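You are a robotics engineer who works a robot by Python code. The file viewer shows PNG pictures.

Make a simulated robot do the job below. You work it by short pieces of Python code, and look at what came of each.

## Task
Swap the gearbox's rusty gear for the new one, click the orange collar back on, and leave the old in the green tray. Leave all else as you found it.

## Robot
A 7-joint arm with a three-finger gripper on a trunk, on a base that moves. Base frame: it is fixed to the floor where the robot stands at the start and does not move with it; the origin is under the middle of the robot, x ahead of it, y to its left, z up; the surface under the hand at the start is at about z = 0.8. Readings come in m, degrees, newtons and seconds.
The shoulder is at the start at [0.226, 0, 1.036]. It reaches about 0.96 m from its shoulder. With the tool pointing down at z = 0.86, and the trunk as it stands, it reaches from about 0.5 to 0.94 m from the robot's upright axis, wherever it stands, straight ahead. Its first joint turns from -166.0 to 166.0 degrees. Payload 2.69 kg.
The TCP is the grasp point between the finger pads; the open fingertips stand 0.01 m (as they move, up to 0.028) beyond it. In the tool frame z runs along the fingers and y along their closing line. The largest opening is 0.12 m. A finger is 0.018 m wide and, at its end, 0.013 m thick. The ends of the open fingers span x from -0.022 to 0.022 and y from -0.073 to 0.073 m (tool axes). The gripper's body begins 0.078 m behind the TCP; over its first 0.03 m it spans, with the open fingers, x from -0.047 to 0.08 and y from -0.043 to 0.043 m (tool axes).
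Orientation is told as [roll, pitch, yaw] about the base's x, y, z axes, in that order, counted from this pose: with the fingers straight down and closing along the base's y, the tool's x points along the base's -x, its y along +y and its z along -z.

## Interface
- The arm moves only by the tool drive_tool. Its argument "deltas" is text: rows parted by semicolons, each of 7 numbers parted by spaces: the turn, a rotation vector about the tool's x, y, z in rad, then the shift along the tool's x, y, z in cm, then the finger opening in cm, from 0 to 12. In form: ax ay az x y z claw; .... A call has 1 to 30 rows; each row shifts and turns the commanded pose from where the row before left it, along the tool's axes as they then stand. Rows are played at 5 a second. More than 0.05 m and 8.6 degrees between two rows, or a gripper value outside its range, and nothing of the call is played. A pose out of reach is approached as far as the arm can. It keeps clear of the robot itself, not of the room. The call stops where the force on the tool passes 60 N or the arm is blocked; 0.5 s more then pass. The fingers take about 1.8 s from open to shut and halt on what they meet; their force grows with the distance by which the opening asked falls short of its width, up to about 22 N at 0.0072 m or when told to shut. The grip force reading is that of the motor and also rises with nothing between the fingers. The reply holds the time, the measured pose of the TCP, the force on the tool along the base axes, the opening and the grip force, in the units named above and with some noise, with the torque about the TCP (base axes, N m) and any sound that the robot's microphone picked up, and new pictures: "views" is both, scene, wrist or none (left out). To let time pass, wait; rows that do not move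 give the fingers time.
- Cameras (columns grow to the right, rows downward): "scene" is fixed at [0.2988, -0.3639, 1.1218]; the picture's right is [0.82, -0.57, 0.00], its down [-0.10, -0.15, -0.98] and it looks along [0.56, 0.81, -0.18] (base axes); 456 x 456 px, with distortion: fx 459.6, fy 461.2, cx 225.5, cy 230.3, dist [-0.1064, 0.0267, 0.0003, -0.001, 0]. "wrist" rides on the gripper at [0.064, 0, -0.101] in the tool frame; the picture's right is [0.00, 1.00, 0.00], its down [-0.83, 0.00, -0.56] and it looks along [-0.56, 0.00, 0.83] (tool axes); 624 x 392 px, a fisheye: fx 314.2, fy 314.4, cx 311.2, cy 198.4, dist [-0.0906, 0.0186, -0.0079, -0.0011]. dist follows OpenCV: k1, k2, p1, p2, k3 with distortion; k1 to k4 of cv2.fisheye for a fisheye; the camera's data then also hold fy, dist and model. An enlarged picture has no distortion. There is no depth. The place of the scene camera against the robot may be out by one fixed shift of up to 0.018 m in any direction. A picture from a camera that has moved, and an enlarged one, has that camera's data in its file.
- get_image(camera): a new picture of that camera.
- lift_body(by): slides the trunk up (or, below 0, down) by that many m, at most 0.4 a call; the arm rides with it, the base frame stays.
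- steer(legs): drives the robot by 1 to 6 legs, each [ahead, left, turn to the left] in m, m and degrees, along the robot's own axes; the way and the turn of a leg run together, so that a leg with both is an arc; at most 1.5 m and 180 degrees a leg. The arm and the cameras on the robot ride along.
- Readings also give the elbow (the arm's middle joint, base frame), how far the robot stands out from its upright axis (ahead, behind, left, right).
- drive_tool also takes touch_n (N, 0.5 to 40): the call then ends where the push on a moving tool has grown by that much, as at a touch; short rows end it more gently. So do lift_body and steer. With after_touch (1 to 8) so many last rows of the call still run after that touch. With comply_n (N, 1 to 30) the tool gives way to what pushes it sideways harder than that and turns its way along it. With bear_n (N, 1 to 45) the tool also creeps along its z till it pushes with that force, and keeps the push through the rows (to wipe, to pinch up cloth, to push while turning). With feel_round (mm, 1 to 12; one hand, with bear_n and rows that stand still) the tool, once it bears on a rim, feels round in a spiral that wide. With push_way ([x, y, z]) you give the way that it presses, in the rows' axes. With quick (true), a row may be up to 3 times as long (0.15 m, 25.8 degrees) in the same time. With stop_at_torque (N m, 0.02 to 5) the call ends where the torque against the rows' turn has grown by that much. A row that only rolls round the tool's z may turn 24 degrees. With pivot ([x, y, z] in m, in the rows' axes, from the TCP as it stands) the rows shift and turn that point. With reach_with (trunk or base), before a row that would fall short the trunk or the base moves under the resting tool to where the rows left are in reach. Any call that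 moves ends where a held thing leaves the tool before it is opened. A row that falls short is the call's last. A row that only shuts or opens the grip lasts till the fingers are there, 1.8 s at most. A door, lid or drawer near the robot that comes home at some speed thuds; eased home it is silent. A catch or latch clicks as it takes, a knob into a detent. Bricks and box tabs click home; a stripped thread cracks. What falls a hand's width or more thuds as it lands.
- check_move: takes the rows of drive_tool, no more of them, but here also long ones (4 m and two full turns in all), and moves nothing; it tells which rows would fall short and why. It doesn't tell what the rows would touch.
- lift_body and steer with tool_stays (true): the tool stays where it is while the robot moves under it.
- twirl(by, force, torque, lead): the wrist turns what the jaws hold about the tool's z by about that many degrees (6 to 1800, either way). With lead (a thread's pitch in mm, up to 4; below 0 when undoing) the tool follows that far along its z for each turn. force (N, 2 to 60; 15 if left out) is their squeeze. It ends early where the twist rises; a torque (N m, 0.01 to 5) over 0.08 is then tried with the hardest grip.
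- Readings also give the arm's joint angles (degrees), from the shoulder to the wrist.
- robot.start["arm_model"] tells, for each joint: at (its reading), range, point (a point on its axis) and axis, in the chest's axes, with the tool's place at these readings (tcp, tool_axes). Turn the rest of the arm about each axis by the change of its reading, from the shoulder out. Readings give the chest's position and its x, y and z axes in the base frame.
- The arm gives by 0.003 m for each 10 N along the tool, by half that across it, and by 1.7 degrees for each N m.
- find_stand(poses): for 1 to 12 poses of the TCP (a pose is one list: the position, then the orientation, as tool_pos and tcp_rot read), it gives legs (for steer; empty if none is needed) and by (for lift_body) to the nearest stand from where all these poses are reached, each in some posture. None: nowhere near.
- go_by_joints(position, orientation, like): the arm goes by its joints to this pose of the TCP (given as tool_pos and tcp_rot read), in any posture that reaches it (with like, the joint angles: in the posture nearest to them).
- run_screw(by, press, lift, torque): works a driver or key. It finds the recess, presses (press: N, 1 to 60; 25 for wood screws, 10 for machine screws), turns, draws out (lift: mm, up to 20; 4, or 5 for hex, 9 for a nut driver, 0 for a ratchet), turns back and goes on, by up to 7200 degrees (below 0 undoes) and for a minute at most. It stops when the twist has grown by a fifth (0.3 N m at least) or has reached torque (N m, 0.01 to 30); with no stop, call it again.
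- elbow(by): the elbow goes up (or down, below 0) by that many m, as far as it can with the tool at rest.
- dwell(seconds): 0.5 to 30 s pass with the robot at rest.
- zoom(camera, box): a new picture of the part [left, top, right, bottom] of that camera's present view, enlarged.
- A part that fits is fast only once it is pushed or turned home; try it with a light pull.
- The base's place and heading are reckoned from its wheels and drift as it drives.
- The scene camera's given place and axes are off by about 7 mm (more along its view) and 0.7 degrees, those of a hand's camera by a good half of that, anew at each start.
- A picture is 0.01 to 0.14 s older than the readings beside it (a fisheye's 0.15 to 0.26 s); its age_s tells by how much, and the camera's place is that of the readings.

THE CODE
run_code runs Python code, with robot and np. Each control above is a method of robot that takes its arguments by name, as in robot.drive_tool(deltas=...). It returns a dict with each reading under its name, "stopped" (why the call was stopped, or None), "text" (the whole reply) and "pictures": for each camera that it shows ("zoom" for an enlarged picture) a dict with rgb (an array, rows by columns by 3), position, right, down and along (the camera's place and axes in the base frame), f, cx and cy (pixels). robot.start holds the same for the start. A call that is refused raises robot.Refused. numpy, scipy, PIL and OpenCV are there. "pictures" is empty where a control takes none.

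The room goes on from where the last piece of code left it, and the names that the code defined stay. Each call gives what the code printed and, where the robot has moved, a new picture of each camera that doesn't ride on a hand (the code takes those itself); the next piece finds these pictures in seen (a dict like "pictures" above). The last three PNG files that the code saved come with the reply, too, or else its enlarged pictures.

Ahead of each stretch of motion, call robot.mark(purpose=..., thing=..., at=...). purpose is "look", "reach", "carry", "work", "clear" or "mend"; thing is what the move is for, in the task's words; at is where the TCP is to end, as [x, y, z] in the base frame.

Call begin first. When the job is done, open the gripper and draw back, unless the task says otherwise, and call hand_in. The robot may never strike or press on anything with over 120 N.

Request:
begin()

```text
The code runs in /workdir/runs/start0.
t: 0.0
tool_pos: [0.4814, 0.3451, 0.9954]
tcp_rot: [0.0, 0.0, -0.1]
force: [0.4, -0.7, 0.0]
ft_torque: [-0.01, -0.02, 0.02]
width: 0.1201
grasp_force: 0.1
joint angles: [8.1, 118.5, -79.1, 109.7, -59.7, 89.7, -75.7]
elbow: [0.5435, -0.0058, 1.2154]
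trunk travel left (down, up): [-0.613, 0.0]
robot x, y, heading: [0.0001, -0.0023, -0.1]
stands out: [0.613, 0.306, 0.428, 0.306]
chest position: [0.1268, 0.0006, 1.036]
chest axes: [[1.0, 0.0, 0.0], [0.0, 1.0, 0.0], [0.0, 0.0, 1.0]]
at 0 s; pictures: scene
```

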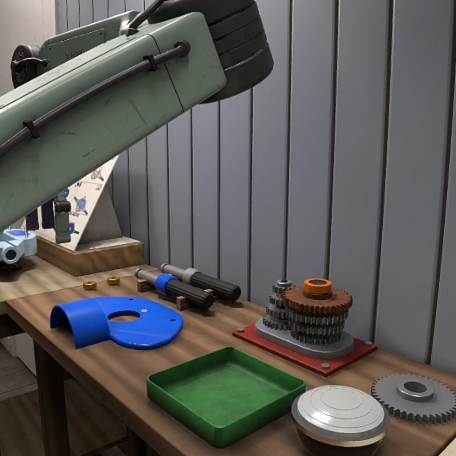

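```python
from PIL import Image
import cv2
print({k:v for k,v in robot.start.items() if k not in('pictures','text')})
def save(p,name,scale=1):
    im=Image.fromarray(p['rgb'].astype('uint8'))
    if scale!=1: im=im.resize((int(im.width*scale),int(im.height*scale)),Image.LANCZOS)
    im.save(name)
r=robot.zoom(camera='scene',box=[225,245,385,405]); zg=r['pictures']['zoom']; save(zg,'zg.png')
print({k:v for k,v in zg.items() if k!='rgb'}, zg['rgb'].shape)
r=robot.zoom(camera='scene',box=[336,336,456,456]); zn=r['pictures']['zoom']; save(zn,'zn.png')
r=robot.get_image(camera='wrist'); w0=r['pictures']['wrist']; save(w0,'w0.png',1.5)
print({k:v for k,v in w0.items() if k!='rgb'})
```

```text
{'stopped': None, 't': 0.0, 'tool_pos': [0.4814, 0.3451, 0.9954], 'tcp_rot': [0.0, 0.0, -0.1], 'force': [0.4, -0.7, 0.0], 'ft_torque': [-0.01, -0.02, 0.02], 'width': 0.1201, 'grasp_force': 0.1, 'joint angles': [8.1, 118.5, -79.1, 109.7, -59.7, 89.7, -75.7], 'elbow': [0.5435, -0.0058, 1.2154], 'trunk travel left (down, up)': [-0.613, 0.0], 'robot x, y, heading': [0.0001, -0.0023, -0.1], 'stands out': [0.613, 0.306, 0.428, 0.306], 'chest position': [0.1268, 0.0006, 1.036], 'chest axes': [[1.0, 0.0, 0.0], [0.0, 1.0, 0.0], [0.0, 0.0, 1.0]], 'arm_model': {'at': [8.14, 118.5, -79.1, 109.68, -59.66, 89.74, -75.72], 'range': [[-164.0, 164.0], [-66.0, 124.0], [-147.0, 147.0], [2.0, 147.0], [-164.0, 164.0], [-115.0, 115.0], [-172.0, 172.0]], 'point': [[0.1, 0.0, 0.1], [0.1, 0.0, 0.0], [0.194, -0.0134, 0.0515], [0.4149, -0.01, 0.1776], [0.4161, 0.1092, 0.195], [0.3558, 0.3465, 0.1939], [0.3558, 0.3465, 0.1239]], 'axis': [[0.0, 0.0, -1.0], [-0.1415, -0.9899, 0.0], [0.87, -0.1244, 0.4772], [-0.4906, -0.1208, 0.863], [-0.2462, 0.9692, -0.0043], [-0.9692, -0.2462, -0.0002], [0.0001, 0.0003, -1.0]], 'slides':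 [False, False, False, False, False, False, False], 'tcp': [0.3558, 0.3465, -0.0415], 'tool_axes': [[-1.0, 0.0005, -0.0001], [0.0005, 1.0, 0.0003], [0.0001, 0.0003, -1.0]]}}
{'position': array([ 0.2988, -0.3639,  1.1218]), 'right': array([ 0.8209, -0.5711,  0.    ]), 'down': array([-0.1047, -0.1504, -0.9831]), 'along': array([ 0.5614,  0.807 , -0.1833]), 'f': 1271.7, 'cx': 1.3, 'cy': -40.2, 'age_s': 0.042} (456, 456, 3)
{'position': array([0.4176, 0.3471, 1.0966]), 'right': array([-0.0055,  1.    , -0.001 ]), 'down': array([0.8306, 0.0052, 0.557 ]), 'along': array([ 0.557 ,  0.0022, -0.8306]), 'f': 314.2, 'cx': 311.2, 'cy': 198.4, 'fy': 314.4, 'dist': array([-0.0906,  0.0186, -0.0079, -0.0011]), 'model': 'fisheye', 'age_s': 0.209}
at 0 s; pictures: zg.png, zn.png, w0.png
```

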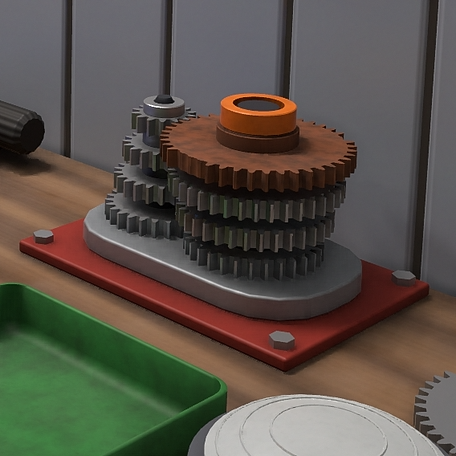

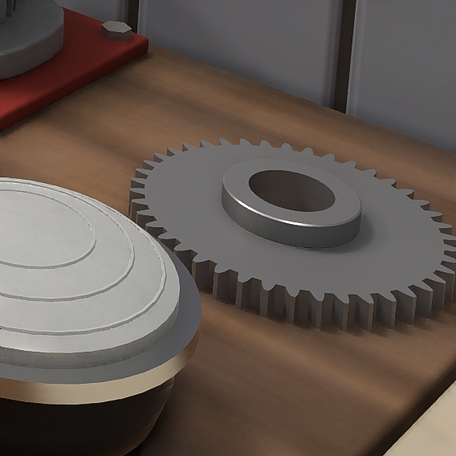

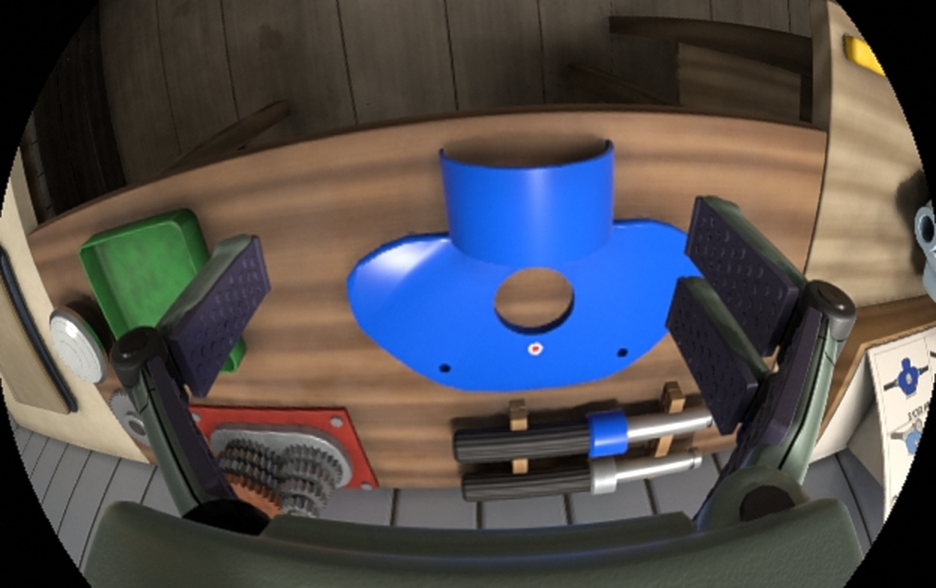

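```python
r=robot.get_image(camera='scene'); s0=r['pictures']['scene']; save(s0,'s0.png',2.5)
print({k:v for k,v in s0.items() if k!='rgb'})
def ray(p,u,v):
    f=p['f']; fy=p.get('fy',f)
    K=np.array([[f,0,p['cx']],[0,fy,p['cy']],[0,0,1.]])
    pt=np.array([[[u,v]]],float)
    if p.get('model')=='fisheye':
        x=(u-p['cx'])/f; y=(v-p['cy'])/fy; td=np.hypot(x,y); k=p['dist']; t=td
        for _ in range(30):
            g=t*(1+k[0]*t**2+k[1]*t**4+k[2]*t**6+k[3]*t**8)-td
            dg=1+3*k[0]*t**2+5*k[1]*t**4+7*k[2]*t**6+9*k[3]*t**8
            t-=g/dg
        s=np.sin(t)/max(td,1e-9); d=np.array([x*s,y*s,np.cos(t)])
    elif p.get('dist') is not None:
        n=cv2.undistortPoints(pt,K,np.array(p['dist'],float))[0,0]; d=np.array([n[0],n[1],1])
    else:
        d=np.array([(u-p['cx'])/f,(v-p['cy'])/fy,1])
    w=d[0]*np.array(p['right'])+d[1]*np.array(p['down'])+d[2]*np.array(p['along'])
    return np.array(p['position']),w/np.linalg.norm(w)
def proj(p,P):
    P=np.atleast_2d(P)-np.array(p['position'])
    x=P@np.array(p['right']);y=P@np.array(p['down']);z=P@np.array(p['along'])
    f=p['f']; fy=p.get('fy',f)
    if p.get('model')=='fisheye':
        rr=np.hypot(x,y); t=np.arctan2(rr,z);k=p['dist']
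        td=t*(1+k[0]*t**2+k[1]*t**4+k[2]*t**6+k[3]*t**8)
        a=x/np.maximum(rr,1e-12)*td;b=y/np.maximum(rr,1e-12)*td
    elif p.get('dist') is not None:
        k1,k2,p1,p2,k3=p['dist'];a=x/z;b=y/z;r2=a*a+b*b;c=1+k1*r2+k2*r2**2+k3*r2**3
        a,b=a*c+2*p1*a*b+p2*(r2+2*a*a),b*c+p1*(r2+2*b*b)+2*p2*a*b
    else: a=x/z;b=y/z
    return np.c_[a*f+p['cx'],b*fy+p['cy']]
def onz(p,u,v,z):
    o,d=ray(p,u,v); return o+d*(z-o[2])/d[2]
def tri(*obs):
    A=np.zeros((3,3));b=np.zeros(3);R=[]
    for p,u,v in obs:
        o,d=ray(p,u,v);M=np.eye(3)-np.outer(d,d);A+=M;b+=M@o;R.append((o,M))
    X=np.linalg.solve(A,b); return X,[round(float(np.linalg.norm(M@(X-o))),4) for o,M in R]
np.set_printoptions(precision=4,suppress=True)
print(tri((zg,43,235),(w0,337/1.5,419/1.5)))
print(tri((zg,281,338),(w0,195/1.5,417/1.5)))
print(tri((s0,144,311),(w0,535/1.5,349/1.5)))
r=robot.zoom(camera='scene',box=[266,262,362,358]); zg2=r['pictures']['zoom']; save(zg2,'zg2.png',2)
r=robot.zoom(camera='wrist',box=[110,240,270,360]); zw=r['pictures']['zoom']; save(zw,'zw.png',1.5)
```

```text
{'position': array([ 0.2988, -0.3639,  1.1218]), 'right': array([ 0.8209, -0.5711,  0.    ]), 'down': array([-0.1047, -0.1504, -0.9831]), 'along': array([ 0.5614,  0.807 , -0.1833]), 'f': 459.6, 'cx': 225.5, 'cy': 230.3, 'fy': 461.2, 'dist': array([-0.1064,  0.0267,  0.0003, -0.001 ,  0.    ]), 'model': 'radial', 'age_s': 0.042}
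(array([0.7426, 0.227 , 0.8137]), [0.0022, 0.0022])
(array([0.7634, 0.0506, 0.8142]), [0.0027, 0.0027])
(array([0.6471, 0.4015, 0.8159]), [0.0054, 0.0054])
at 0 s; pictures: s0.png, zg2.png, zw.png
```

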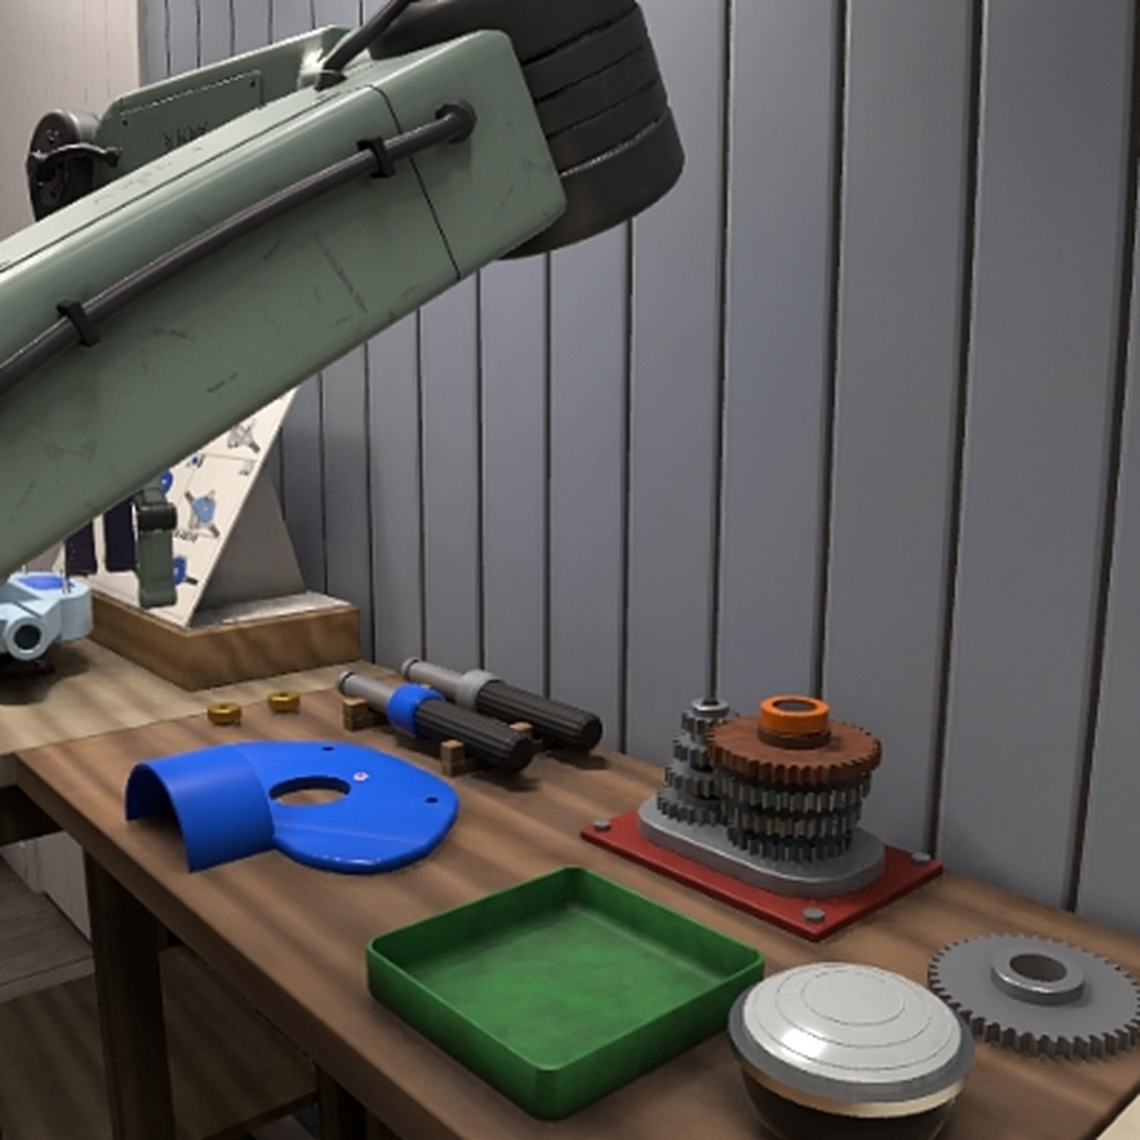

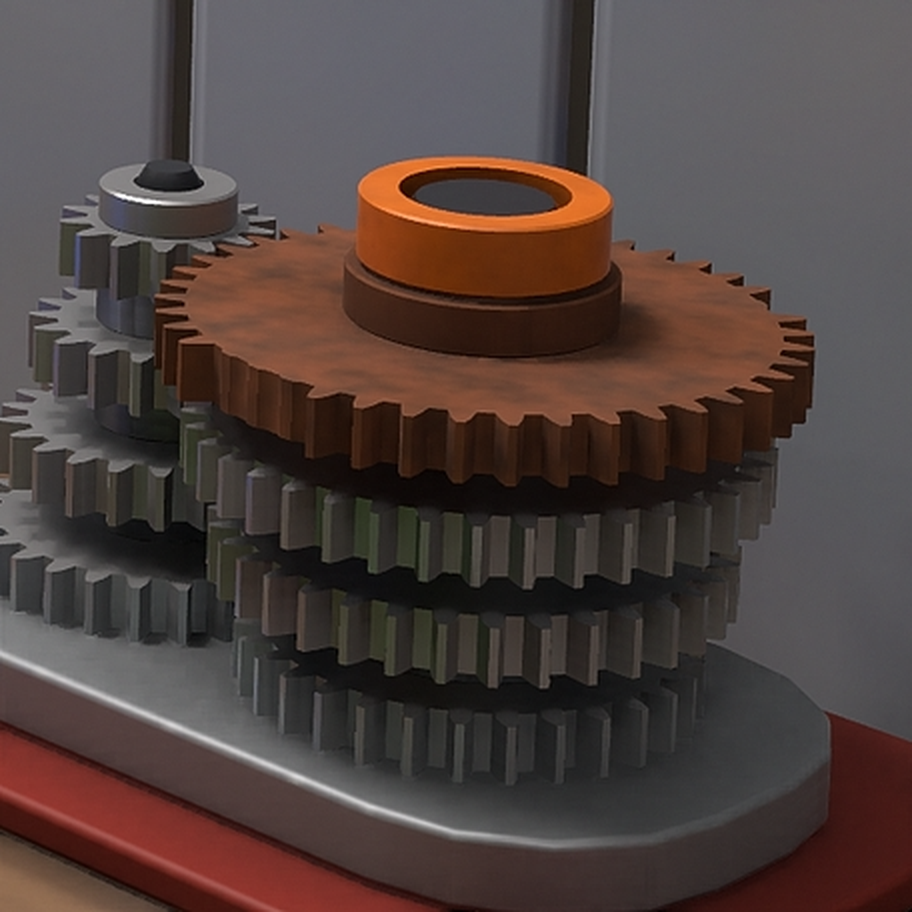

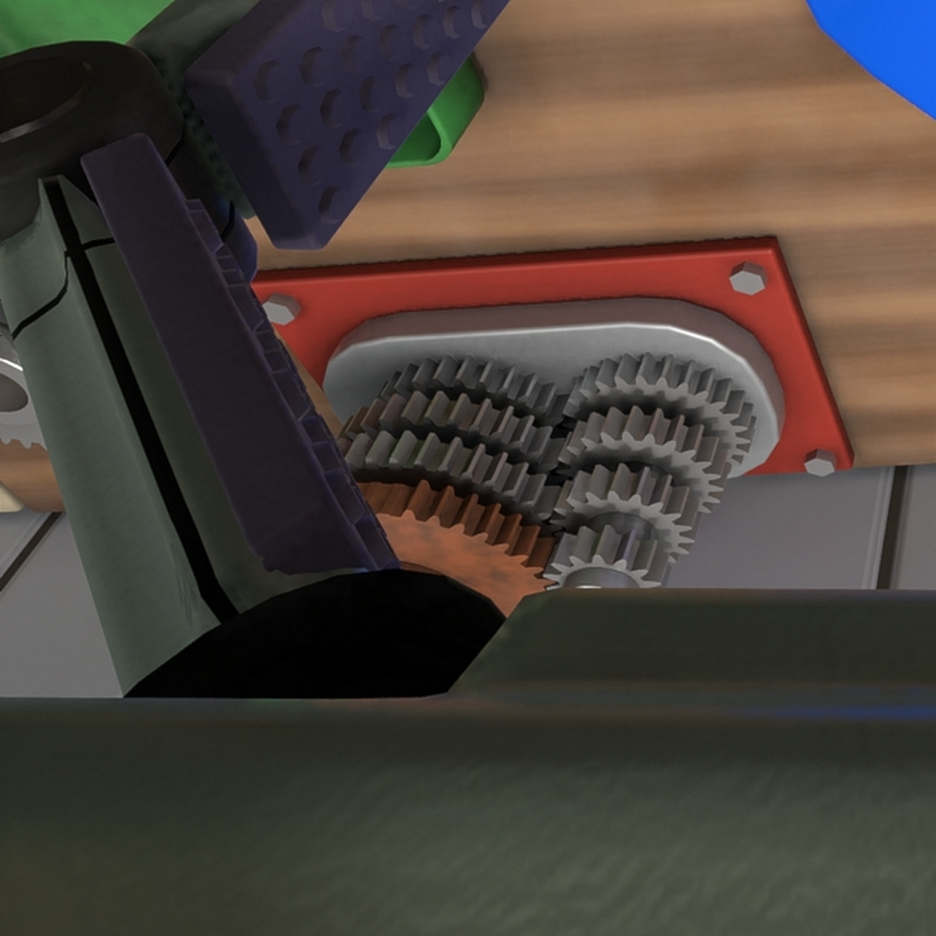

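```python
for n,(u,v) in dict(b1=(43,233),b2=(281,336),b3=(404,274)).items(): print(n,onz(zg,u,v,0.811))
for n,(u,v) in dict(b1=(748,280),b2=(278,311),b4=(820,464)).items(): print(n,onz(zw,u/1.5,v/1.5,0.811))
for z in (0.89,0.9,0.91,0.92,0.93):
    c=onz(zg2,485/2,192/2,z); print(z,c,np.linalg.norm(onz(zg2,358/2,187/2,z)-onz(zg2,613/2,198/2,z)), 'pinion',onz(zg2,168/2,184/2,z))
print('new gear hub',onz(zn,291,190,0.822),np.linalg.norm(onz(zn,222,182,0.822)-onz(zn,361,200,0.822)))
for u,v in [(368,945),(577,868),(765,958),(548,1072)]: print('tray',onz(s0,u/2.5,v/2.5,0.83))
for u,v in [(80,248),(190,208),(237,372)]: print('tray w',onz(w0,u/1.5,v/1.5,0.83))
print('jar',onz(s0,850/2.5,995/2.5,0.87), tri((s0,850/2.5,995/2.5),(w0,72/1.5,346/1.5)))
print('wall',onz(s0,625/2.5,752/2.5,0.8),onz(s0,1075/2.5,910/2.5,0.8),onz(w0,400/1.5,489/1.5,0.8))
print('front',onz(w0,400/1.5,122/1.5,0.8),onz(w0,200/1.5,170/1.5,0.8))
r=robot.zoom(camera='wrist',box=[10,120,190,310]); zw2=r['pictures']['zoom']; save(zw2,'zw2.png',1.5)
r=robot.zoom(camera='scene',box=[360,355,456,451]); zn2=r['pictures']['zoom']; save(zn2,'zn2.png',2)
r=robot.zoom(camera='scene',box=[0,150,130,280]); zf=r['pictures']['zoom']; save(zf,'zf.png',2)
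```

```text
b1 [0.7446 0.2317 0.811 ]
b2 [0.7649 0.0536 0.811 ]
b3 [0.8789 0.0656 0.811 ]
b1 [0.7536 0.2241 0.811 ]
b2 [0.7719 0.0465 0.811 ]
b4 [0.8677 0.2361 0.811 ]
0.89 [0.8615 0.1665 0.89  ] 0.04622133676015678 pinion [0.8169 0.2037 0.89  ]
0.9 [0.8373 0.1436 0.9   ] 0.04422731878085757 pinion [0.7945 0.1792 0.9   ]
0.91 [0.813  0.1207 0.91  ] 0.04223330080155827 pinion [0.7722 0.1547 0.91  ]
0.92 [0.7887 0.0978 0.92  ] 0.0402392828222591 pinion [0.7498 0.1302 0.92  ]
0.93 [0.7644 0.0749 0.93  ] 0.03824526484295973 pinion [0.7275 0.1057 0.93  ]
new gear hub [ 0.7957 -0.0733  0.822 ] 0.04596495291262908
tray [0.5229 0.1337 0.83  ]
tray [0.6646 0.1482 0.83  ]
tray [0.6803 0.0077 0.83  ]
tray [ 0.5381 -0.0084  0.83  ]
tray w [ 0.5443 -0.0044  0.83  ]
tray w [0.5209 0.1504 0.83  ]
tray w [0.6759 0.1472 0.83  ]
jar [ 0.6348 -0.0857  0.87  ] (array([ 0.6499, -0.0705,  0.8534]), [0.0043, 0.0043])
wall [0.8665 0.362  0.8   ] [ 0.9106 -0.0268  0.8   ] [0.8865 0.2712 0.8   ]
front [0.4812 0.3043 0.8   ] [0.502  0.1461 0.8   ]
at 0 s; pictures: zw2.png, zn2.png, zf.png
```

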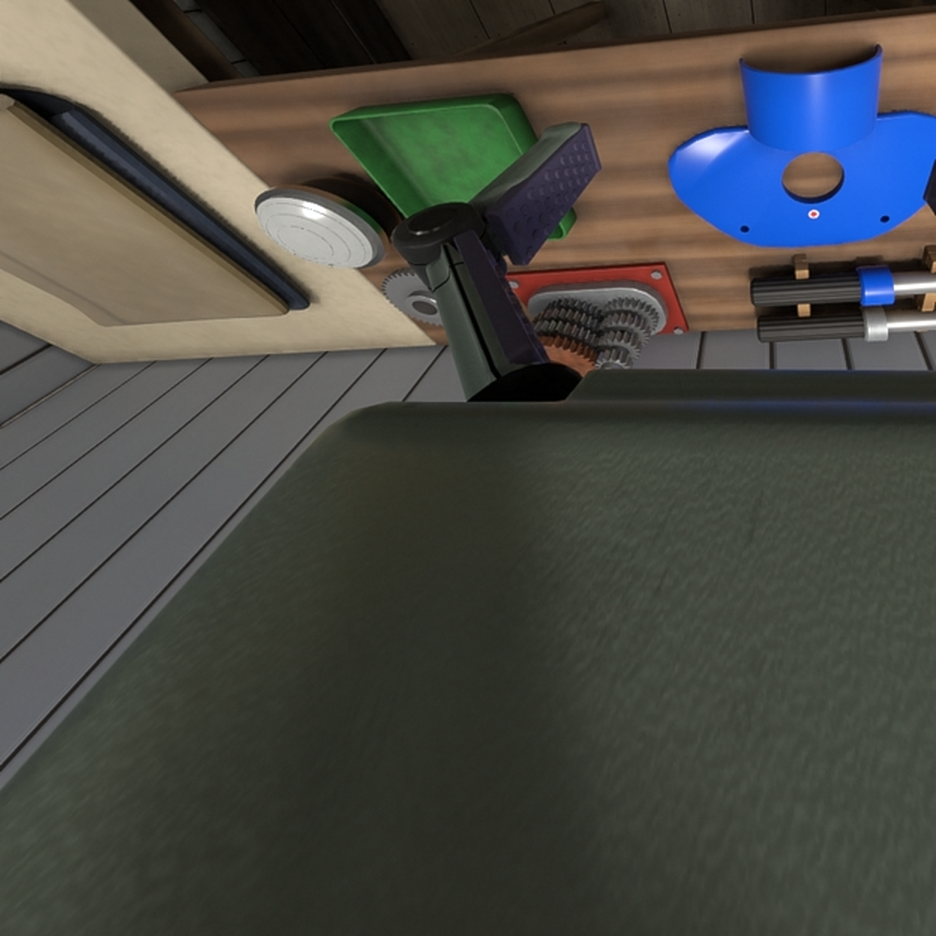

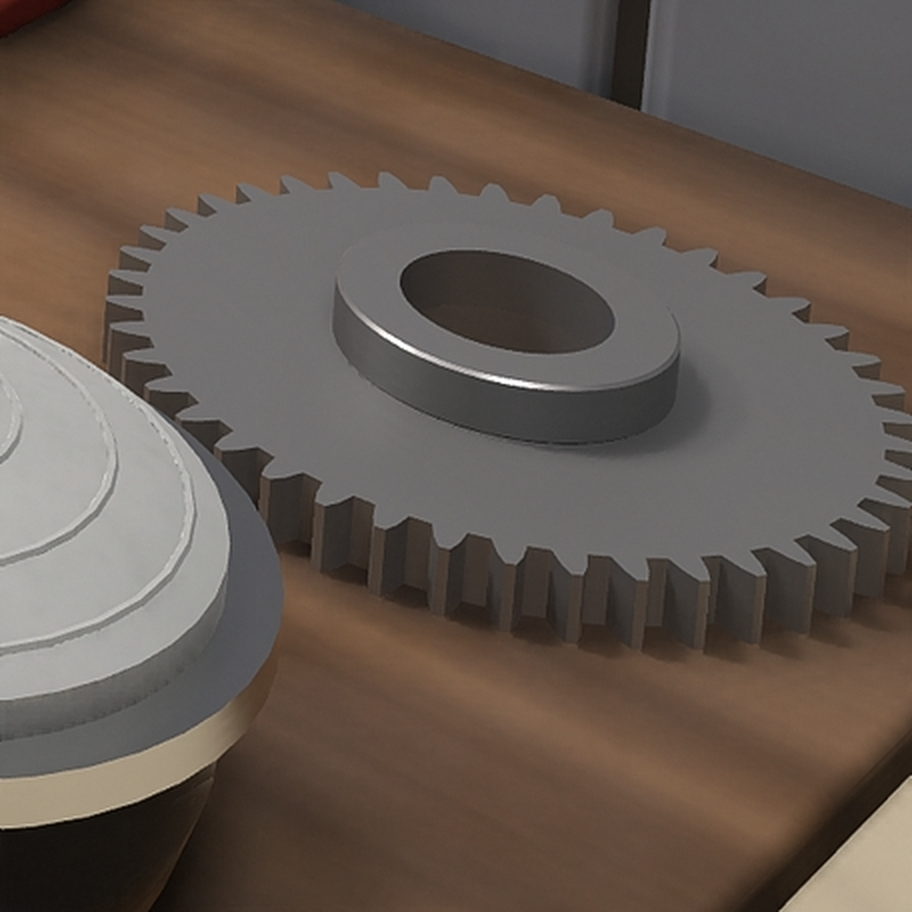

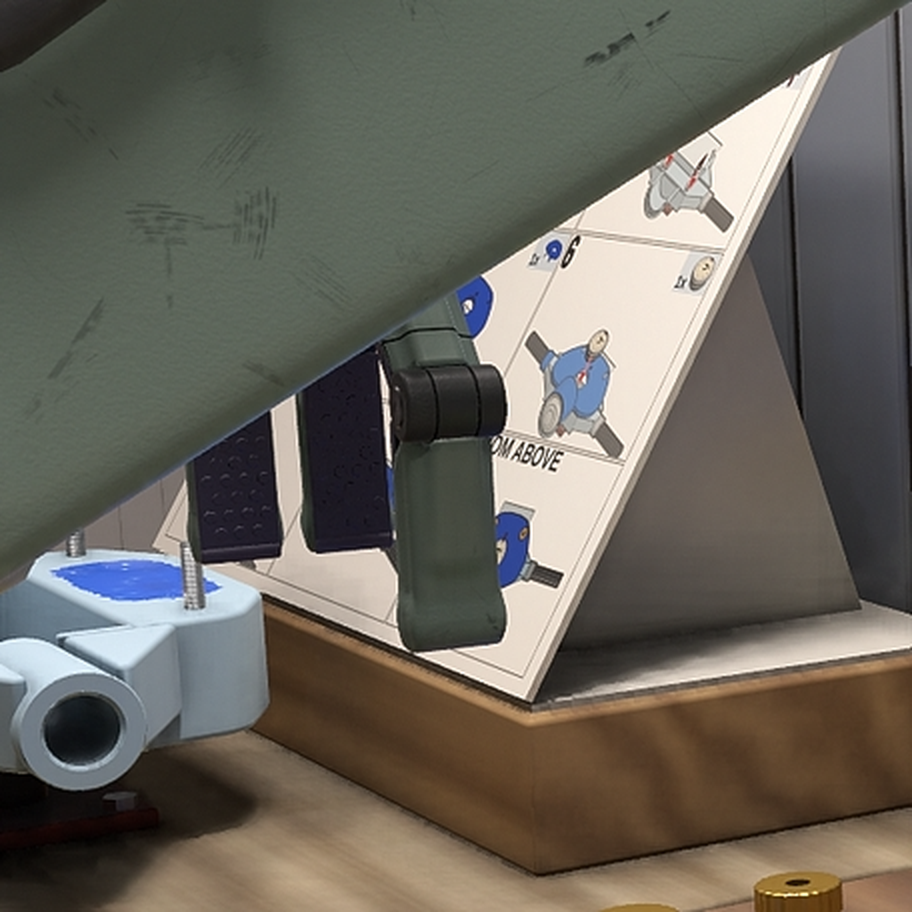

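```python
from scipy.spatial.transform import Rotation as Rot, Slerp
R0=np.diag([-1.,1,-1])
def Rof(rpy): return Rot.from_euler('xyz',rpy,degrees=True).as_matrix()@R0
r=robot.get_image(camera='wrist'); print(r['text']); print(r.keys())
for i in range(4):
    r=robot.get_image(camera='wrist'); p=r['pictures']['wrist']; print(r.get('tool_pos'),r.get('tcp_rot'),p['position'],p['right'],p['along'])
for u,v in [(347,295),(380,348),(440,385)]: print('blue',onz(w0,u/1.5,v/1.5,0.805))
for u,v in [(455,445)]: print('handle',onz(w0,u/1.5,v/1.5,0.825))
print(robot.find_stand(poses=[[0.82,0.12,0.91,0,0,6],[0.80,-0.078,0.83,0,0,6],[0.6,0.07,0.84,0,0,6],[0.69,0.21,0.825,0,0,6],[0.82,0.12,1.0,0,0,6]]))
```

```text
taken
dict_keys(['stopped', 'text', 'taken', 'pictures'])
None None [0.4176 0.3471 1.0966] [-0.0055  1.     -0.001 ] [ 0.557   0.0022 -0.8306]
None None [0.4176 0.3471 1.0966] [-0.0055  1.     -0.001 ] [ 0.557   0.0022 -0.8306]
None None [0.4176 0.3471 1.0966] [-0.0055  1.     -0.001 ] [ 0.557   0.0022 -0.8306]
None None [0.4176 0.3471 1.0966] [-0.0055  1.     -0.001 ] [ 0.557   0.0022 -0.8306]
blue [0.6113 0.2564 0.805 ]
blue [0.6633 0.277  0.805 ]
blue [0.7044 0.3252 0.805 ]
handle [0.7643 0.3378 0.825 ]
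{'stopped': None, 'text': 'legs: [[0.075, 0.0, 0.0]]\nby: 0.0', 'legs': [[0.075, 0.0, 0.0]], 'by': 0.0, 'pictures': {}}
at 0 s; pictures: scene
```

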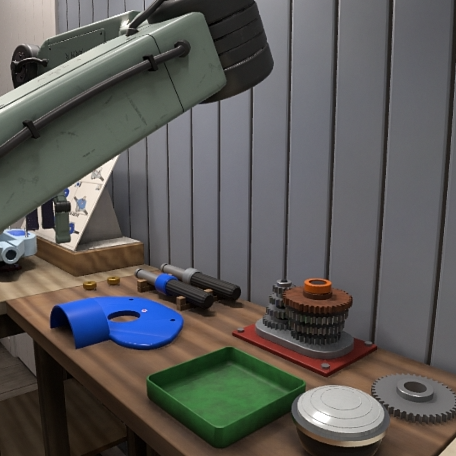

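```python
def row(p0,Ra,p1,Rb,claw):
    rv=Rot.from_matrix(Ra.T@Rb).as_rotvec(); d=Ra.T@(np.array(p1)-np.array(p0))*100
    return ' '.join(f'{x:.5f}' for x in [*rv,*d,claw])
p0=np.array(robot.start['tool_pos']);Ra=Rof(robot.start['tcp_rot'])
for P in [[0.82,0.12,0.91,0,0,6],[0.80,-0.078,0.83,0,0,6],[0.6,0.07,0.84,0,0,6],[0.69,0.21,0.825,0,0,6],[0.82,0.12,1.0,0,0,6],[0.82,0.12,0.97,0,0,6],[0.80,-0.078,0.97,0,0,6]]:
    print(P,robot.check_move(deltas=row(p0,Ra,P[:3],Rof(P[3:]),7))['text'], robot.find_stand(poses=[P])['text'])
```

```text
[0.82, 0.12, 0.91, 0, 0, 6] every row is in reach legs: [[0.075, 0.0, 0.0]]
by: 0.0
[0.8, -0.078, 0.83, 0, 0, 6] every row is in reach legs: []
by: 0.0
[0.6, 0.07, 0.84, 0, 0, 6] every row is in reach legs: []
by: 0.0
[0.69, 0.21, 0.825, 0, 0, 6] every row is in reach legs: []
by: 0.0
[0.82, 0.12, 1.0, 0, 0, 6] every row is in reach legs: [[0.075, 0.0, 0.0]]
by: 0.0
[0.82, 0.12, 0.97, 0, 0, 6] every row is in reach legs: [[0.075, 0.0, 0.0]]
by: 0.0
[0.8, -0.078, 0.97, 0, 0, 6] every row is in reach legs: [[0.075, 0.0, 0.0]]
by: 0.0
at 0 s; pictures: scene
```

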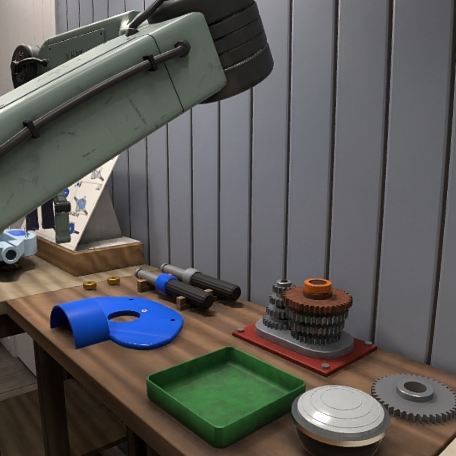

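```python
S={'p':np.array(robot.start['tool_pos']),'R':Rof(robot.start['tcp_rot']),'claw':12.0,'r':robot.start}
def show(r):
    print({k:r.get(k) for k in ('t','tool_pos','tcp_rot','force','ft_torque','width','grasp_force','stopped')})
    for l in r['text'].split('\n'):
        if not l.startswith(('t:','tool_pos','tcp_rot','force:','ft_torque','width','grasp_force','trunk travel','robot x','stands out','chest axes')): print('   ',l)
def plan(wps,rpy=None,claw=None,v=0.2,nmin=3,p0=None,Ra=None,blend=0.02,claw_by=0.7):
    p0=S['p'] if p0 is None else p0; Ra=S['R'] if Ra is None else Ra
    pts=[np.array(p0,float)]+[np.array(w,float) for w in wps]
    path=[pts[0]]
    for i in range(1,len(pts)-1):
        a,b,c=pts[i-1],pts[i],pts[i+1]
        bl=blend[i-1] if hasattr(blend,'__len__') else blend
        la=min(bl,np.linalg.norm(b-a)*(0.95 if i==1 else 0.5)); lc=min(bl*1.5,np.linalg.norm(c-b)*0.5)
        A=b+(a-b)/np.linalg.norm(a-b)*la; C=b+(c-b)/np.linalg.norm(c-b)*lc
        for t in np.linspace(0,1,12): path.append((1-t)**2*A+2*t*(1-t)*b+t*t*C)
    path.append(pts[-1]); path=np.array(path)
    s=np.r_[0,np.cumsum(np.linalg.norm(np.diff(path,axis=0),axis=1))]; L=s[-1]
    Rb=Ra if rpy is None else Rof(rpy)
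    ang=np.degrees(Rot.from_matrix(Ra.T@Rb).magnitude())
    n=int(max(nmin,np.ceil(1.5*L/(v*0.2)),np.ceil(1.5*ang/8)))
    n=min(n,30)
    sl=Slerp([0,1],Rot.from_matrix([Ra,Rb])); c0=S['claw']; c1=c0 if claw is None else claw
    rows=[];pp=pts[0];Rp=Ra
    for k in range(1,n+1):
        t=k/n; u=3*t*t-2*t**3
        p=np.array([np.interp(u*L,s,path[:,j]) for j in range(3)]) if L>0 else pp
        Rk=sl(min(u,1)).as_matrix()
        rows.append(row(pp,Rp,p,Rk,c0+(c1-c0)*min(1,t/claw_by))); pp,Rp=p,Rk
    return rows,pp,Rp,c1
def go(wps,rpy=None,claw=None,v=0.2,nmin=3,blend=0.02,hold=0,claw_by=0.7,**kw):
    rows,pp,Rp,c1=plan(wps,rpy,claw,v,nmin,blend=blend,claw_by=claw_by)
    rows+= [f'0 0 0 0 0 0 {c1}']*hold
    r=robot.drive_tool(deltas=';'.join(rows),**kw)
    S['claw']=c1; S['r']=r
    if r['stopped']: S['p']=np.array(r['tool_pos']); S['R']=Rp if Rot.from_matrix(Rp.T@Rof(r['tcp_rot'])).magnitude()<0.015 else Rof(r['tcp_rot'])
    else: S['p']=pp; S['R']=Rp
    show(r); print('aim',pp,'err',np.array(r['tool_pos'])-pp)
    return r
def wz(P,half=60,name=None,scale=1.5,cam='wrist'):
    p=robot.get_image(camera=cam)['pictures'][cam]
    u,v=proj(p,P)[0]; H,W=p['rgb'].shape[:2]
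    u=min(max(u,half),W-half); v=min(max(v,half),H-half)
    z=robot.zoom(camera=cam,box=[int(u-half),int(v-half),int(u+half),int(v+half)])['pictures']['zoom']
    if name: save(z,name,scale)
    return z
robot.mark(purpose='reach',thing='orange collar',at=[0.818,0.118,0.922])
r=go([[0.79,0.125,0.985]],rpy=[0,0,6],claw=6.2)
w1=robot.get_image(camera='wrist')['pictures']['wrist']; save(w1,'w1.png',1.5)
z1=wz([0.818,0.13,0.89],110,'z1.png')
```

```text
{'t': 3.4, 'tool_pos': [0.7921, 0.1264, 0.9845], 'tcp_rot': [0.0, 0.2, 6.1], 'force': [0.1, 0.5, -0.8], 'ft_torque': [0.01, -0.01, 0.0], 'width': 0.0617, 'grasp_force': 0.0, 'stopped': None}
    joint angles: [27.2, 104.0, -79.3, 76.8, -78.3, 103.4, -133.8]
    elbow: [0.5503, -0.1282, 1.129]
    joints allow a turn about the tool's z of: [310.0, -40.0]
    chest position: [0.1268, 0.0006, 1.0357]
aim [0.79  0.125 0.985] err [ 0.0021  0.0014 -0.0005]
at 3 s; pictures: scene, w1.png, z1.png
```

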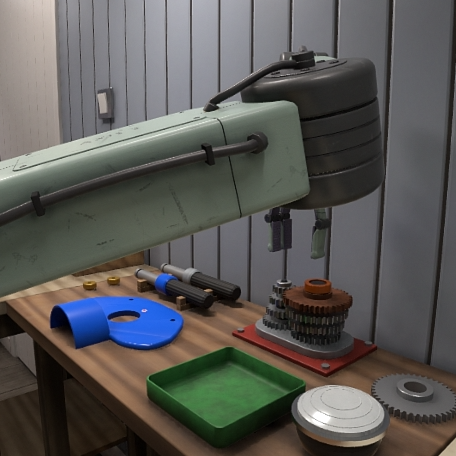

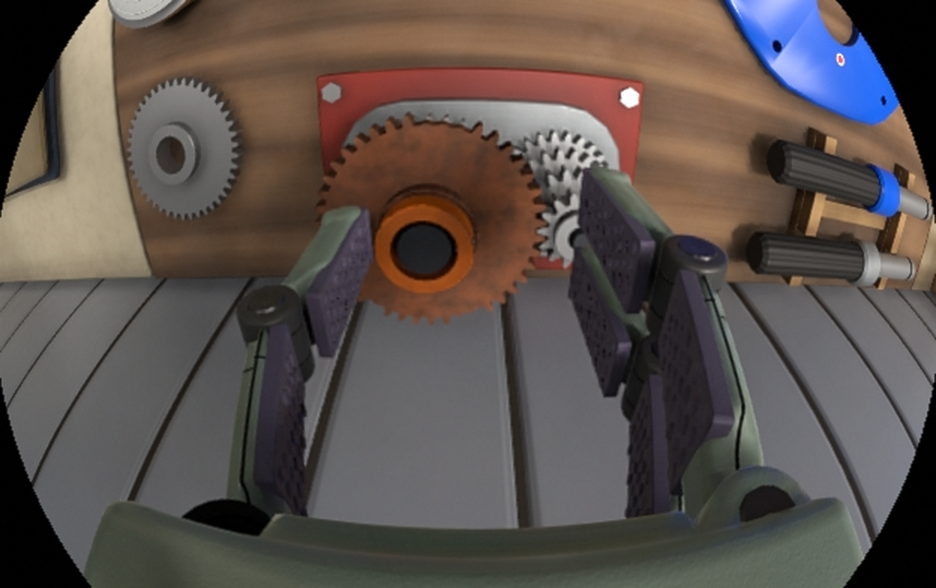

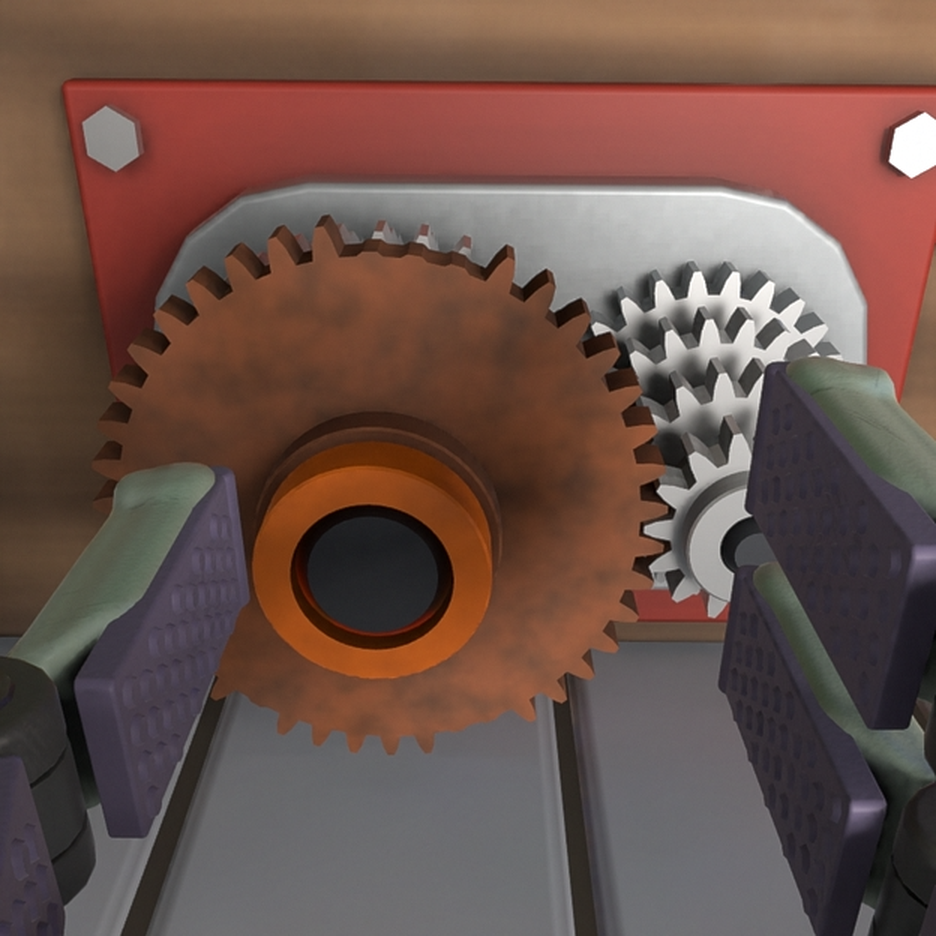

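```python
print({k:v for k,v in w1.items() if k!='rgb'}); print({k:v for k,v in z1.items() if k!='rgb'})
print('cam in tool (cmd) 0',Rof([0,0,0]).T@(w0['position']-np.array(robot.start['tool_pos'])))
print('cam in tool (cmd) 1',Rof([0,0,6.1]).T@(w1['position']-S['p']), Rof(r['tcp_rot']).T@(w1['position']-np.array(r['tool_pos'])))
print('collar',tri((z1,373/1.5,576/1.5),(zg2,485/2,192/2)))
print('bolt1',tri((w1,629/1.5,97/1.5),(zw,748/1.5,280/1.5)), tri((w1,629/1.5,97/1.5),(zg,43,233)))
print('bolt2',tri((z1,111/1.5,138/1.5),(zw,278/1.5,311/1.5)), tri((z1,111/1.5,138/1.5),(zg,281,336)))
print('new',tri((w1,170/1.5,154/1.5),(zn2,508/2,301/2)))
print('dot',tri((w1,841/1.5,60/1.5),(w0,535/1.5,349/1.5)))
z1c=robot.zoom(camera='wrist',box=[205,65,365,225])['pictures']['zoom']; save(z1c,'z1c.png',1.5)
z1n=robot.zoom(camera='wrist',box=[68,45,178,155])['pictures']['zoom']; save(z1n,'z1n.png',1.5)
zs1=robot.zoom(camera='scene',box=[250,200,360,310])['pictures']['zoom']; save(zs1,'zs1.png',2)
```

```text
{'position': array([0.728 , 0.1206, 1.0855]), 'right': array([-0.1129,  0.9936, -0.0009]), 'down': array([0.8277, 0.0945, 0.5532]), 'along': array([ 0.5498,  0.0617, -0.833 ]), 'f': 314.2, 'cx': 311.2, 'cy': 198.4, 'fy': 314.4, 'dist': array([-0.0906,  0.0186, -0.0079, -0.0011]), 'model': 'fisheye', 'age_s': 0.218}
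{'position': array([0.728 , 0.1206, 1.0855]), 'right': array([-0.1129,  0.9936, -0.0009]), 'down': array([0.8277, 0.0945, 0.5532]), 'along': array([ 0.5498,  0.0617, -0.833 ]), 'f': 742.1, 'cx': 315.8, 'cy': 458.6, 'age_s': 0.218}
cam in tool (cmd) 0 [ 0.0638  0.002  -0.1012]
cam in tool (cmd) 1 [ 0.0621  0.0022 -0.1005] [ 0.0647  0.001  -0.1008]
collar (array([0.8157, 0.1165, 0.9127]), [0.0054, 0.0054])
bolt1 (array([0.7533, 0.2233, 0.8105]), [0.0009, 0.0009]) (array([0.7484, 0.2268, 0.8104]), [0.0061, 0.0061])
bolt2 (array([0.7728, 0.0445, 0.8099]), [0.0009, 0.0009]) (array([0.7673, 0.0486, 0.8138]), [0.0056, 0.0056])
new (array([ 0.8047, -0.0722,  0.8207]), [0.0042, 0.0042])
dot (array([0.657 , 0.4024, 0.8125]), [0.0001, 0.0001])
at 3 s; pictures: z1c.png, z1n.png, zs1.png
```

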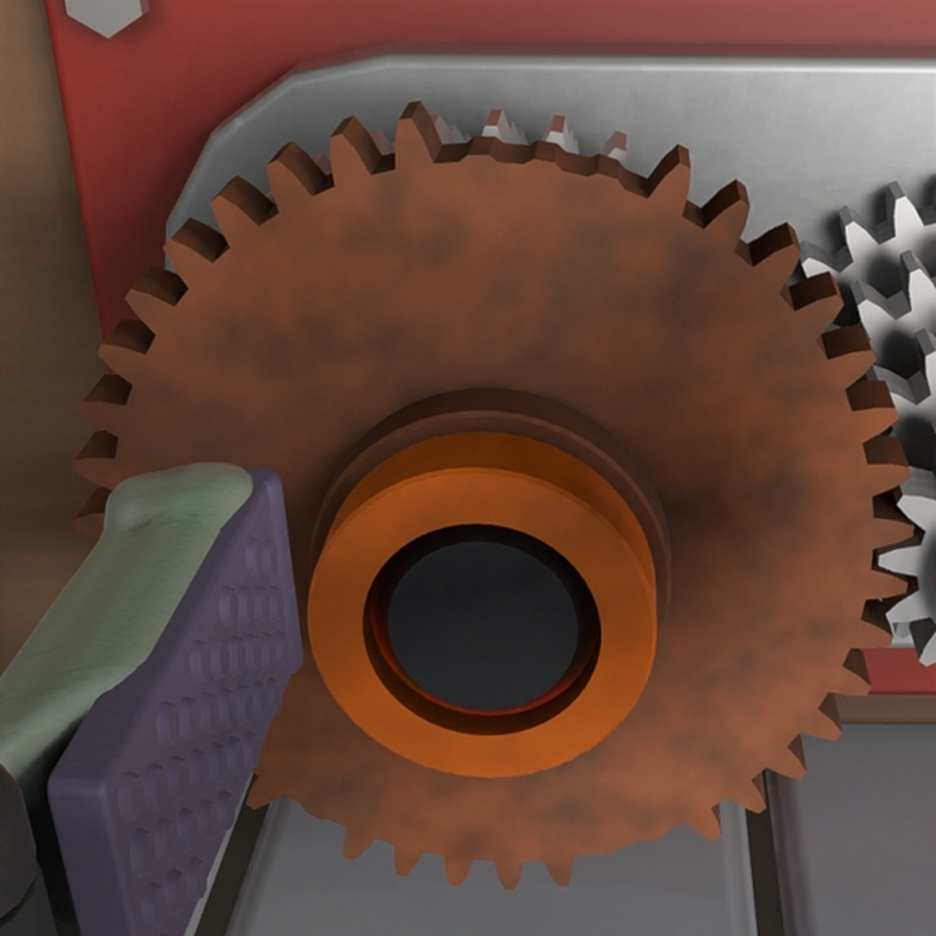

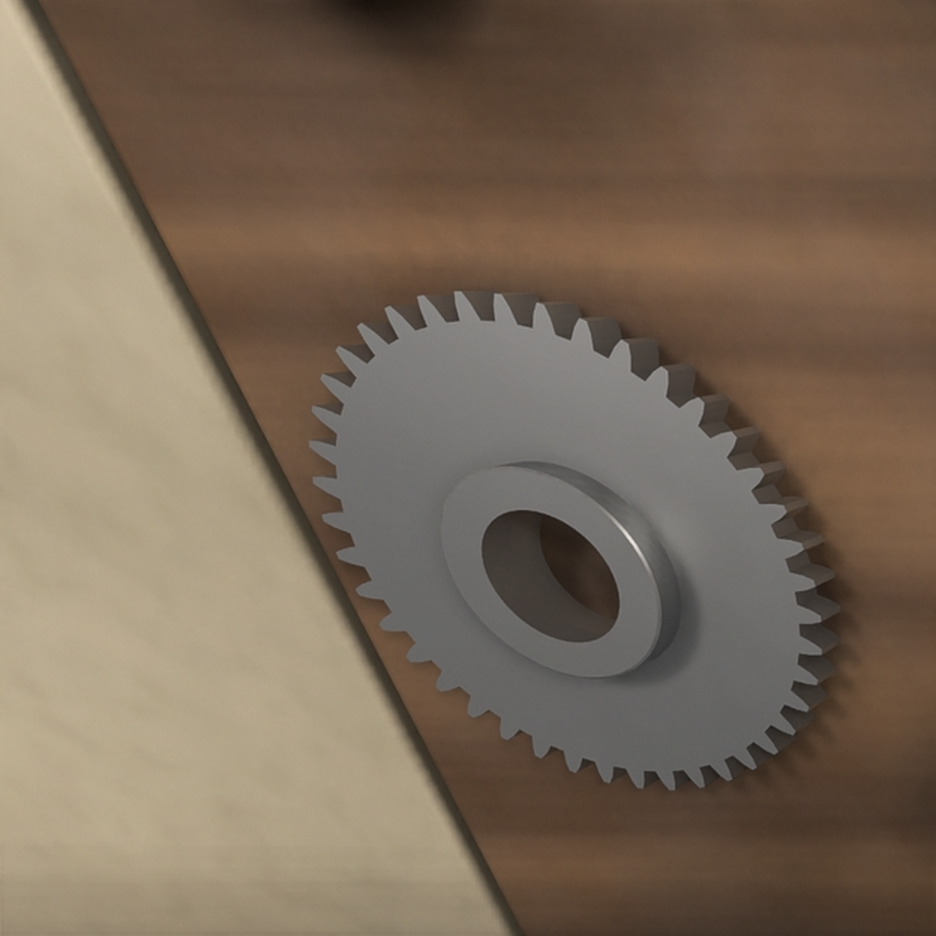

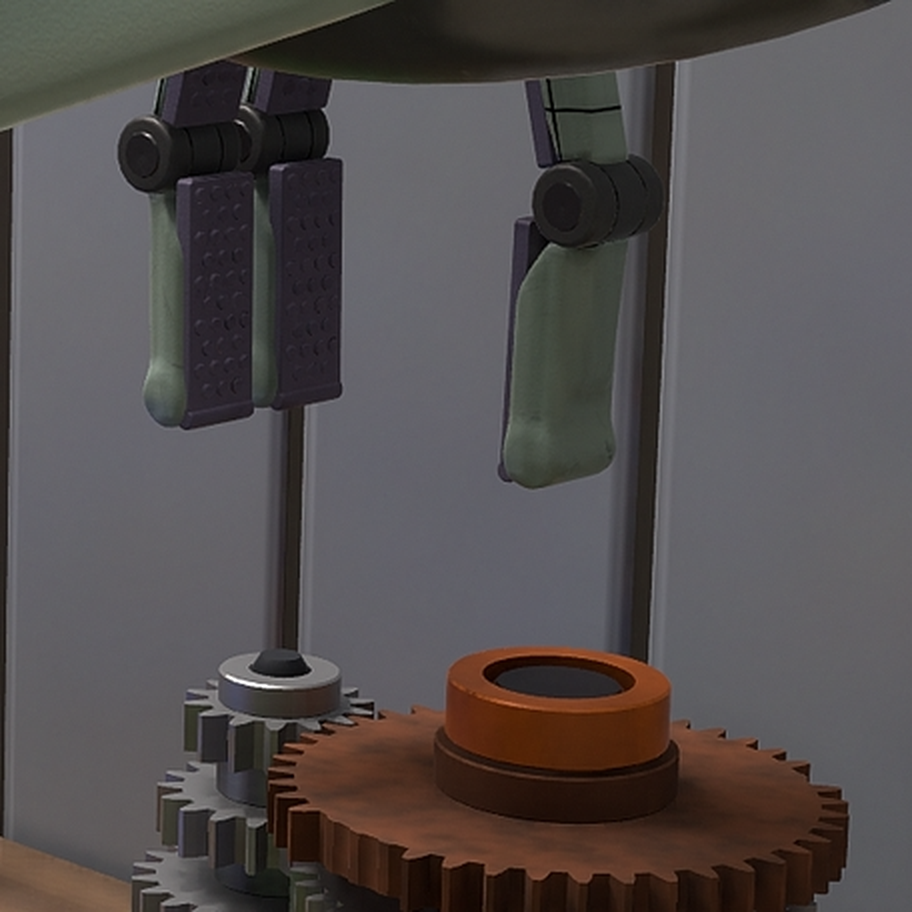

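```python
from scipy.optimize import least_squares
from scipy import ndimage as ndi
def circ(pts):
    pts=np.array(pts)[:,:2];A=np.c_[2*pts,np.ones(len(pts))];s=np.linalg.lstsq(A,(pts**2).sum(1),rcond=None)[0]
    c=s[:2];R=np.sqrt(s[2]+c@c);return c,R,np.std(np.linalg.norm(pts-c,axis=1))
def ortho(p,c,z,half=0.07,n=900):
    # top view: up = +x, left = +y
    g=(np.arange(n)-(n-1)/2)*2*half/n
    Y,X=np.meshgrid(c[1]-g,c[0]-g)
    uv=proj(p,np.c_[X.ravel(),Y.ravel(),np.full(n*n,z)]).reshape(n,n,2).astype('float32')
    return cv2.remap(p['rgb'].astype('uint8'),uv[...,0],uv[...,1],cv2.INTER_CUBIC)
def fitedge(p,c,z,R,w=0.0015,arcs=((0,360),),it=3,fixR=False,ret=False):
    im=ndi.gaussian_filter(p['rgb'].astype(float),(0.8,0.8,0)); c=np.array(c[:2],float)
    a=np.radians(np.concatenate([np.arange(x,y,2.) for x,y in arcs]))
    for k in range(it):
        rr=R+np.linspace(-w,w,61)
        P=np.stack([c[0]+np.outer(np.cos(a),rr),c[1]+np.outer(np.sin(a),rr),np.full((len(a),61),z)],-1)
        uv=proj(p,P.reshape(-1,3))
        val=np.stack([ndi.map_coordinates(im[...,j],[uv[:,1],uv[:,0]],order=1) for j in range(3)],-1).reshape(len(a),61,3)
        g=np.linalg.norm(ndi.gaussian_filter1d(val,1.5,axis=1,order=1),axis=2); i=g[:,3:-3].argmax(1)+3
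        E=P[np.arange(len(a)),i][:,:2]
        f=least_squares(lambda x:np.linalg.norm(E-x[:2],axis=1)-(R if fixR else x[2]),[*c,R],loss='cauchy',f_scale=0.0001)
        c=f.x[:2]; R=R if fixR else f.x[2]; w=max(w*0.6,0.0006)
    out=(c,round(R,5),round(float(np.median(np.abs(f.fun))),5))
    if ret: return out, proj(p,np.c_[E,np.full(len(E),z)])[np.abs(f.fun)<0.0003]
    return out
def P15(u,v): return ((u+.5)/1.5-.5,(v+.5)/1.5-.5)
def P2(u,v): return ((u+.5)/2-.5,(v+.5)/2-.5)
tips=[(408,120),(339,134),(274,160),(215,196),(166,241),(127,293),(99,349),(82,407),(75,466),(77,525),(250,806),(349,857),(402,875),(456,885),(510,889),(564,885),(716,837),(762,808),(803,774),(839,735),(868,690),(909,471),(897,414),(873,356),(840,301),(797,250),(745,204),(685,166)]
for z in (0.885,0.89,0.895):
    print(z,circ([onz(z1c,*P15(*t),z) for t in tips]))
for z in (0.905,0.91,0.915):
    c=onz(z1c,*P15(482,628),z); print(z,fitedge(z1c,c,z,0.0145),fitedge(z1c,c,z,0.021,arcs=((-80,80),)))
# wrist camera against the pads
Rt=Rof(r['tcp_rot'])
zt=dict(z1); 
for k in('right','down','along'): zt[k]=Rt.T@z1[k]
print(zt['right'],zt['down'],zt['along'])
obs=[((.009,-1,0),(232,472)),((-.009,-1,0),(248,600)),((.022,1,0),(765,366)),((.004,1,0),(746,508)),((-.004,1,0),(735,571)),((-.022,1,0),(719,686)),((.009,-1,1),(107,682)),((-.009,-1,1),(150,832)),((.022,1,1),(912,551)),((.004,1,1),(877,727)),((-.004,1,1),(851,803))]
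def res(x):
    zt['position']=np.array([x[0],x[1],-0.101])
    return np.concatenate([proj(zt,[a,b*0.031,x[2+c]])[0]-P15(*uv) for (a,b,c),uv in obs])
f=least_squares(res,[.064,0,.025,-.01]); print(f.x,f.fun.round(1))
```

```text
0.885 (array([0.8244, 0.113 ]), np.float64(0.05617641193586391), np.float64(0.00013435400079243285))
0.89 (array([0.822 , 0.1132]), np.float64(0.05477550390754193), np.float64(0.00013100352695720997))
0.895 (array([0.8196, 0.1134]), np.float64(0.05337459587921362), np.float64(0.00012765305312198067))
0.905 (array([0.8256, 0.1128]), np.float64(0.01493), 2e-05) (array([0.8253, 0.1128]), np.float64(0.02185), 4e-05)
0.91 (array([0.8229, 0.113 ]), np.float64(0.01452), 2e-05) (array([0.8226, 0.113 ]), np.float64(0.02124), 4e-05)
0.915 (array([0.8202, 0.1132]), np.float64(0.0141), 2e-05) (array([0.8199, 0.1133]), np.float64(0.02064), 4e-05)
[0.0067 1.     0.0009] [-0.8311  0.006  -0.5561] [-0.5561  0.0029  0.8311]
[ 0.0596 -0.0022  0.0212 -0.0247] [ -4.9  -5.3  -4.3  -0.4   6.3  -6.4   3.1  -0.6   4.2  -2.6   2.1   1.7
   8.9  -0.6   2.6   9.3  -1.6  -5.3 -10.    5.2  -4.7   3. ]
at 3 s; pictures: none, as the robot has not moved
```

```python
fa=robot.zoom(camera='wrist',box=[155,125,275,245])['pictures']['zoom']; 
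fb=robot.zoom(camera='wrist',box=[320,100,490,270])['pictures']['zoom']; 
def saveg(p,name,scale=1.5,g=0.6):
    q=dict(p); q['rgb']=255*(p['rgb']/255.)**g; save(q,name,scale)
saveg(fa,'fa.png',2); saveg(fb,'fb.png',2)
fs=robot.zoom(camera='scene',box=[258,195,334,271])['pictures']['zoom']; saveg(fs,'fs.png',2)
```

```text
at 3 s; pictures: fa.png, fb.png, fs.png
```

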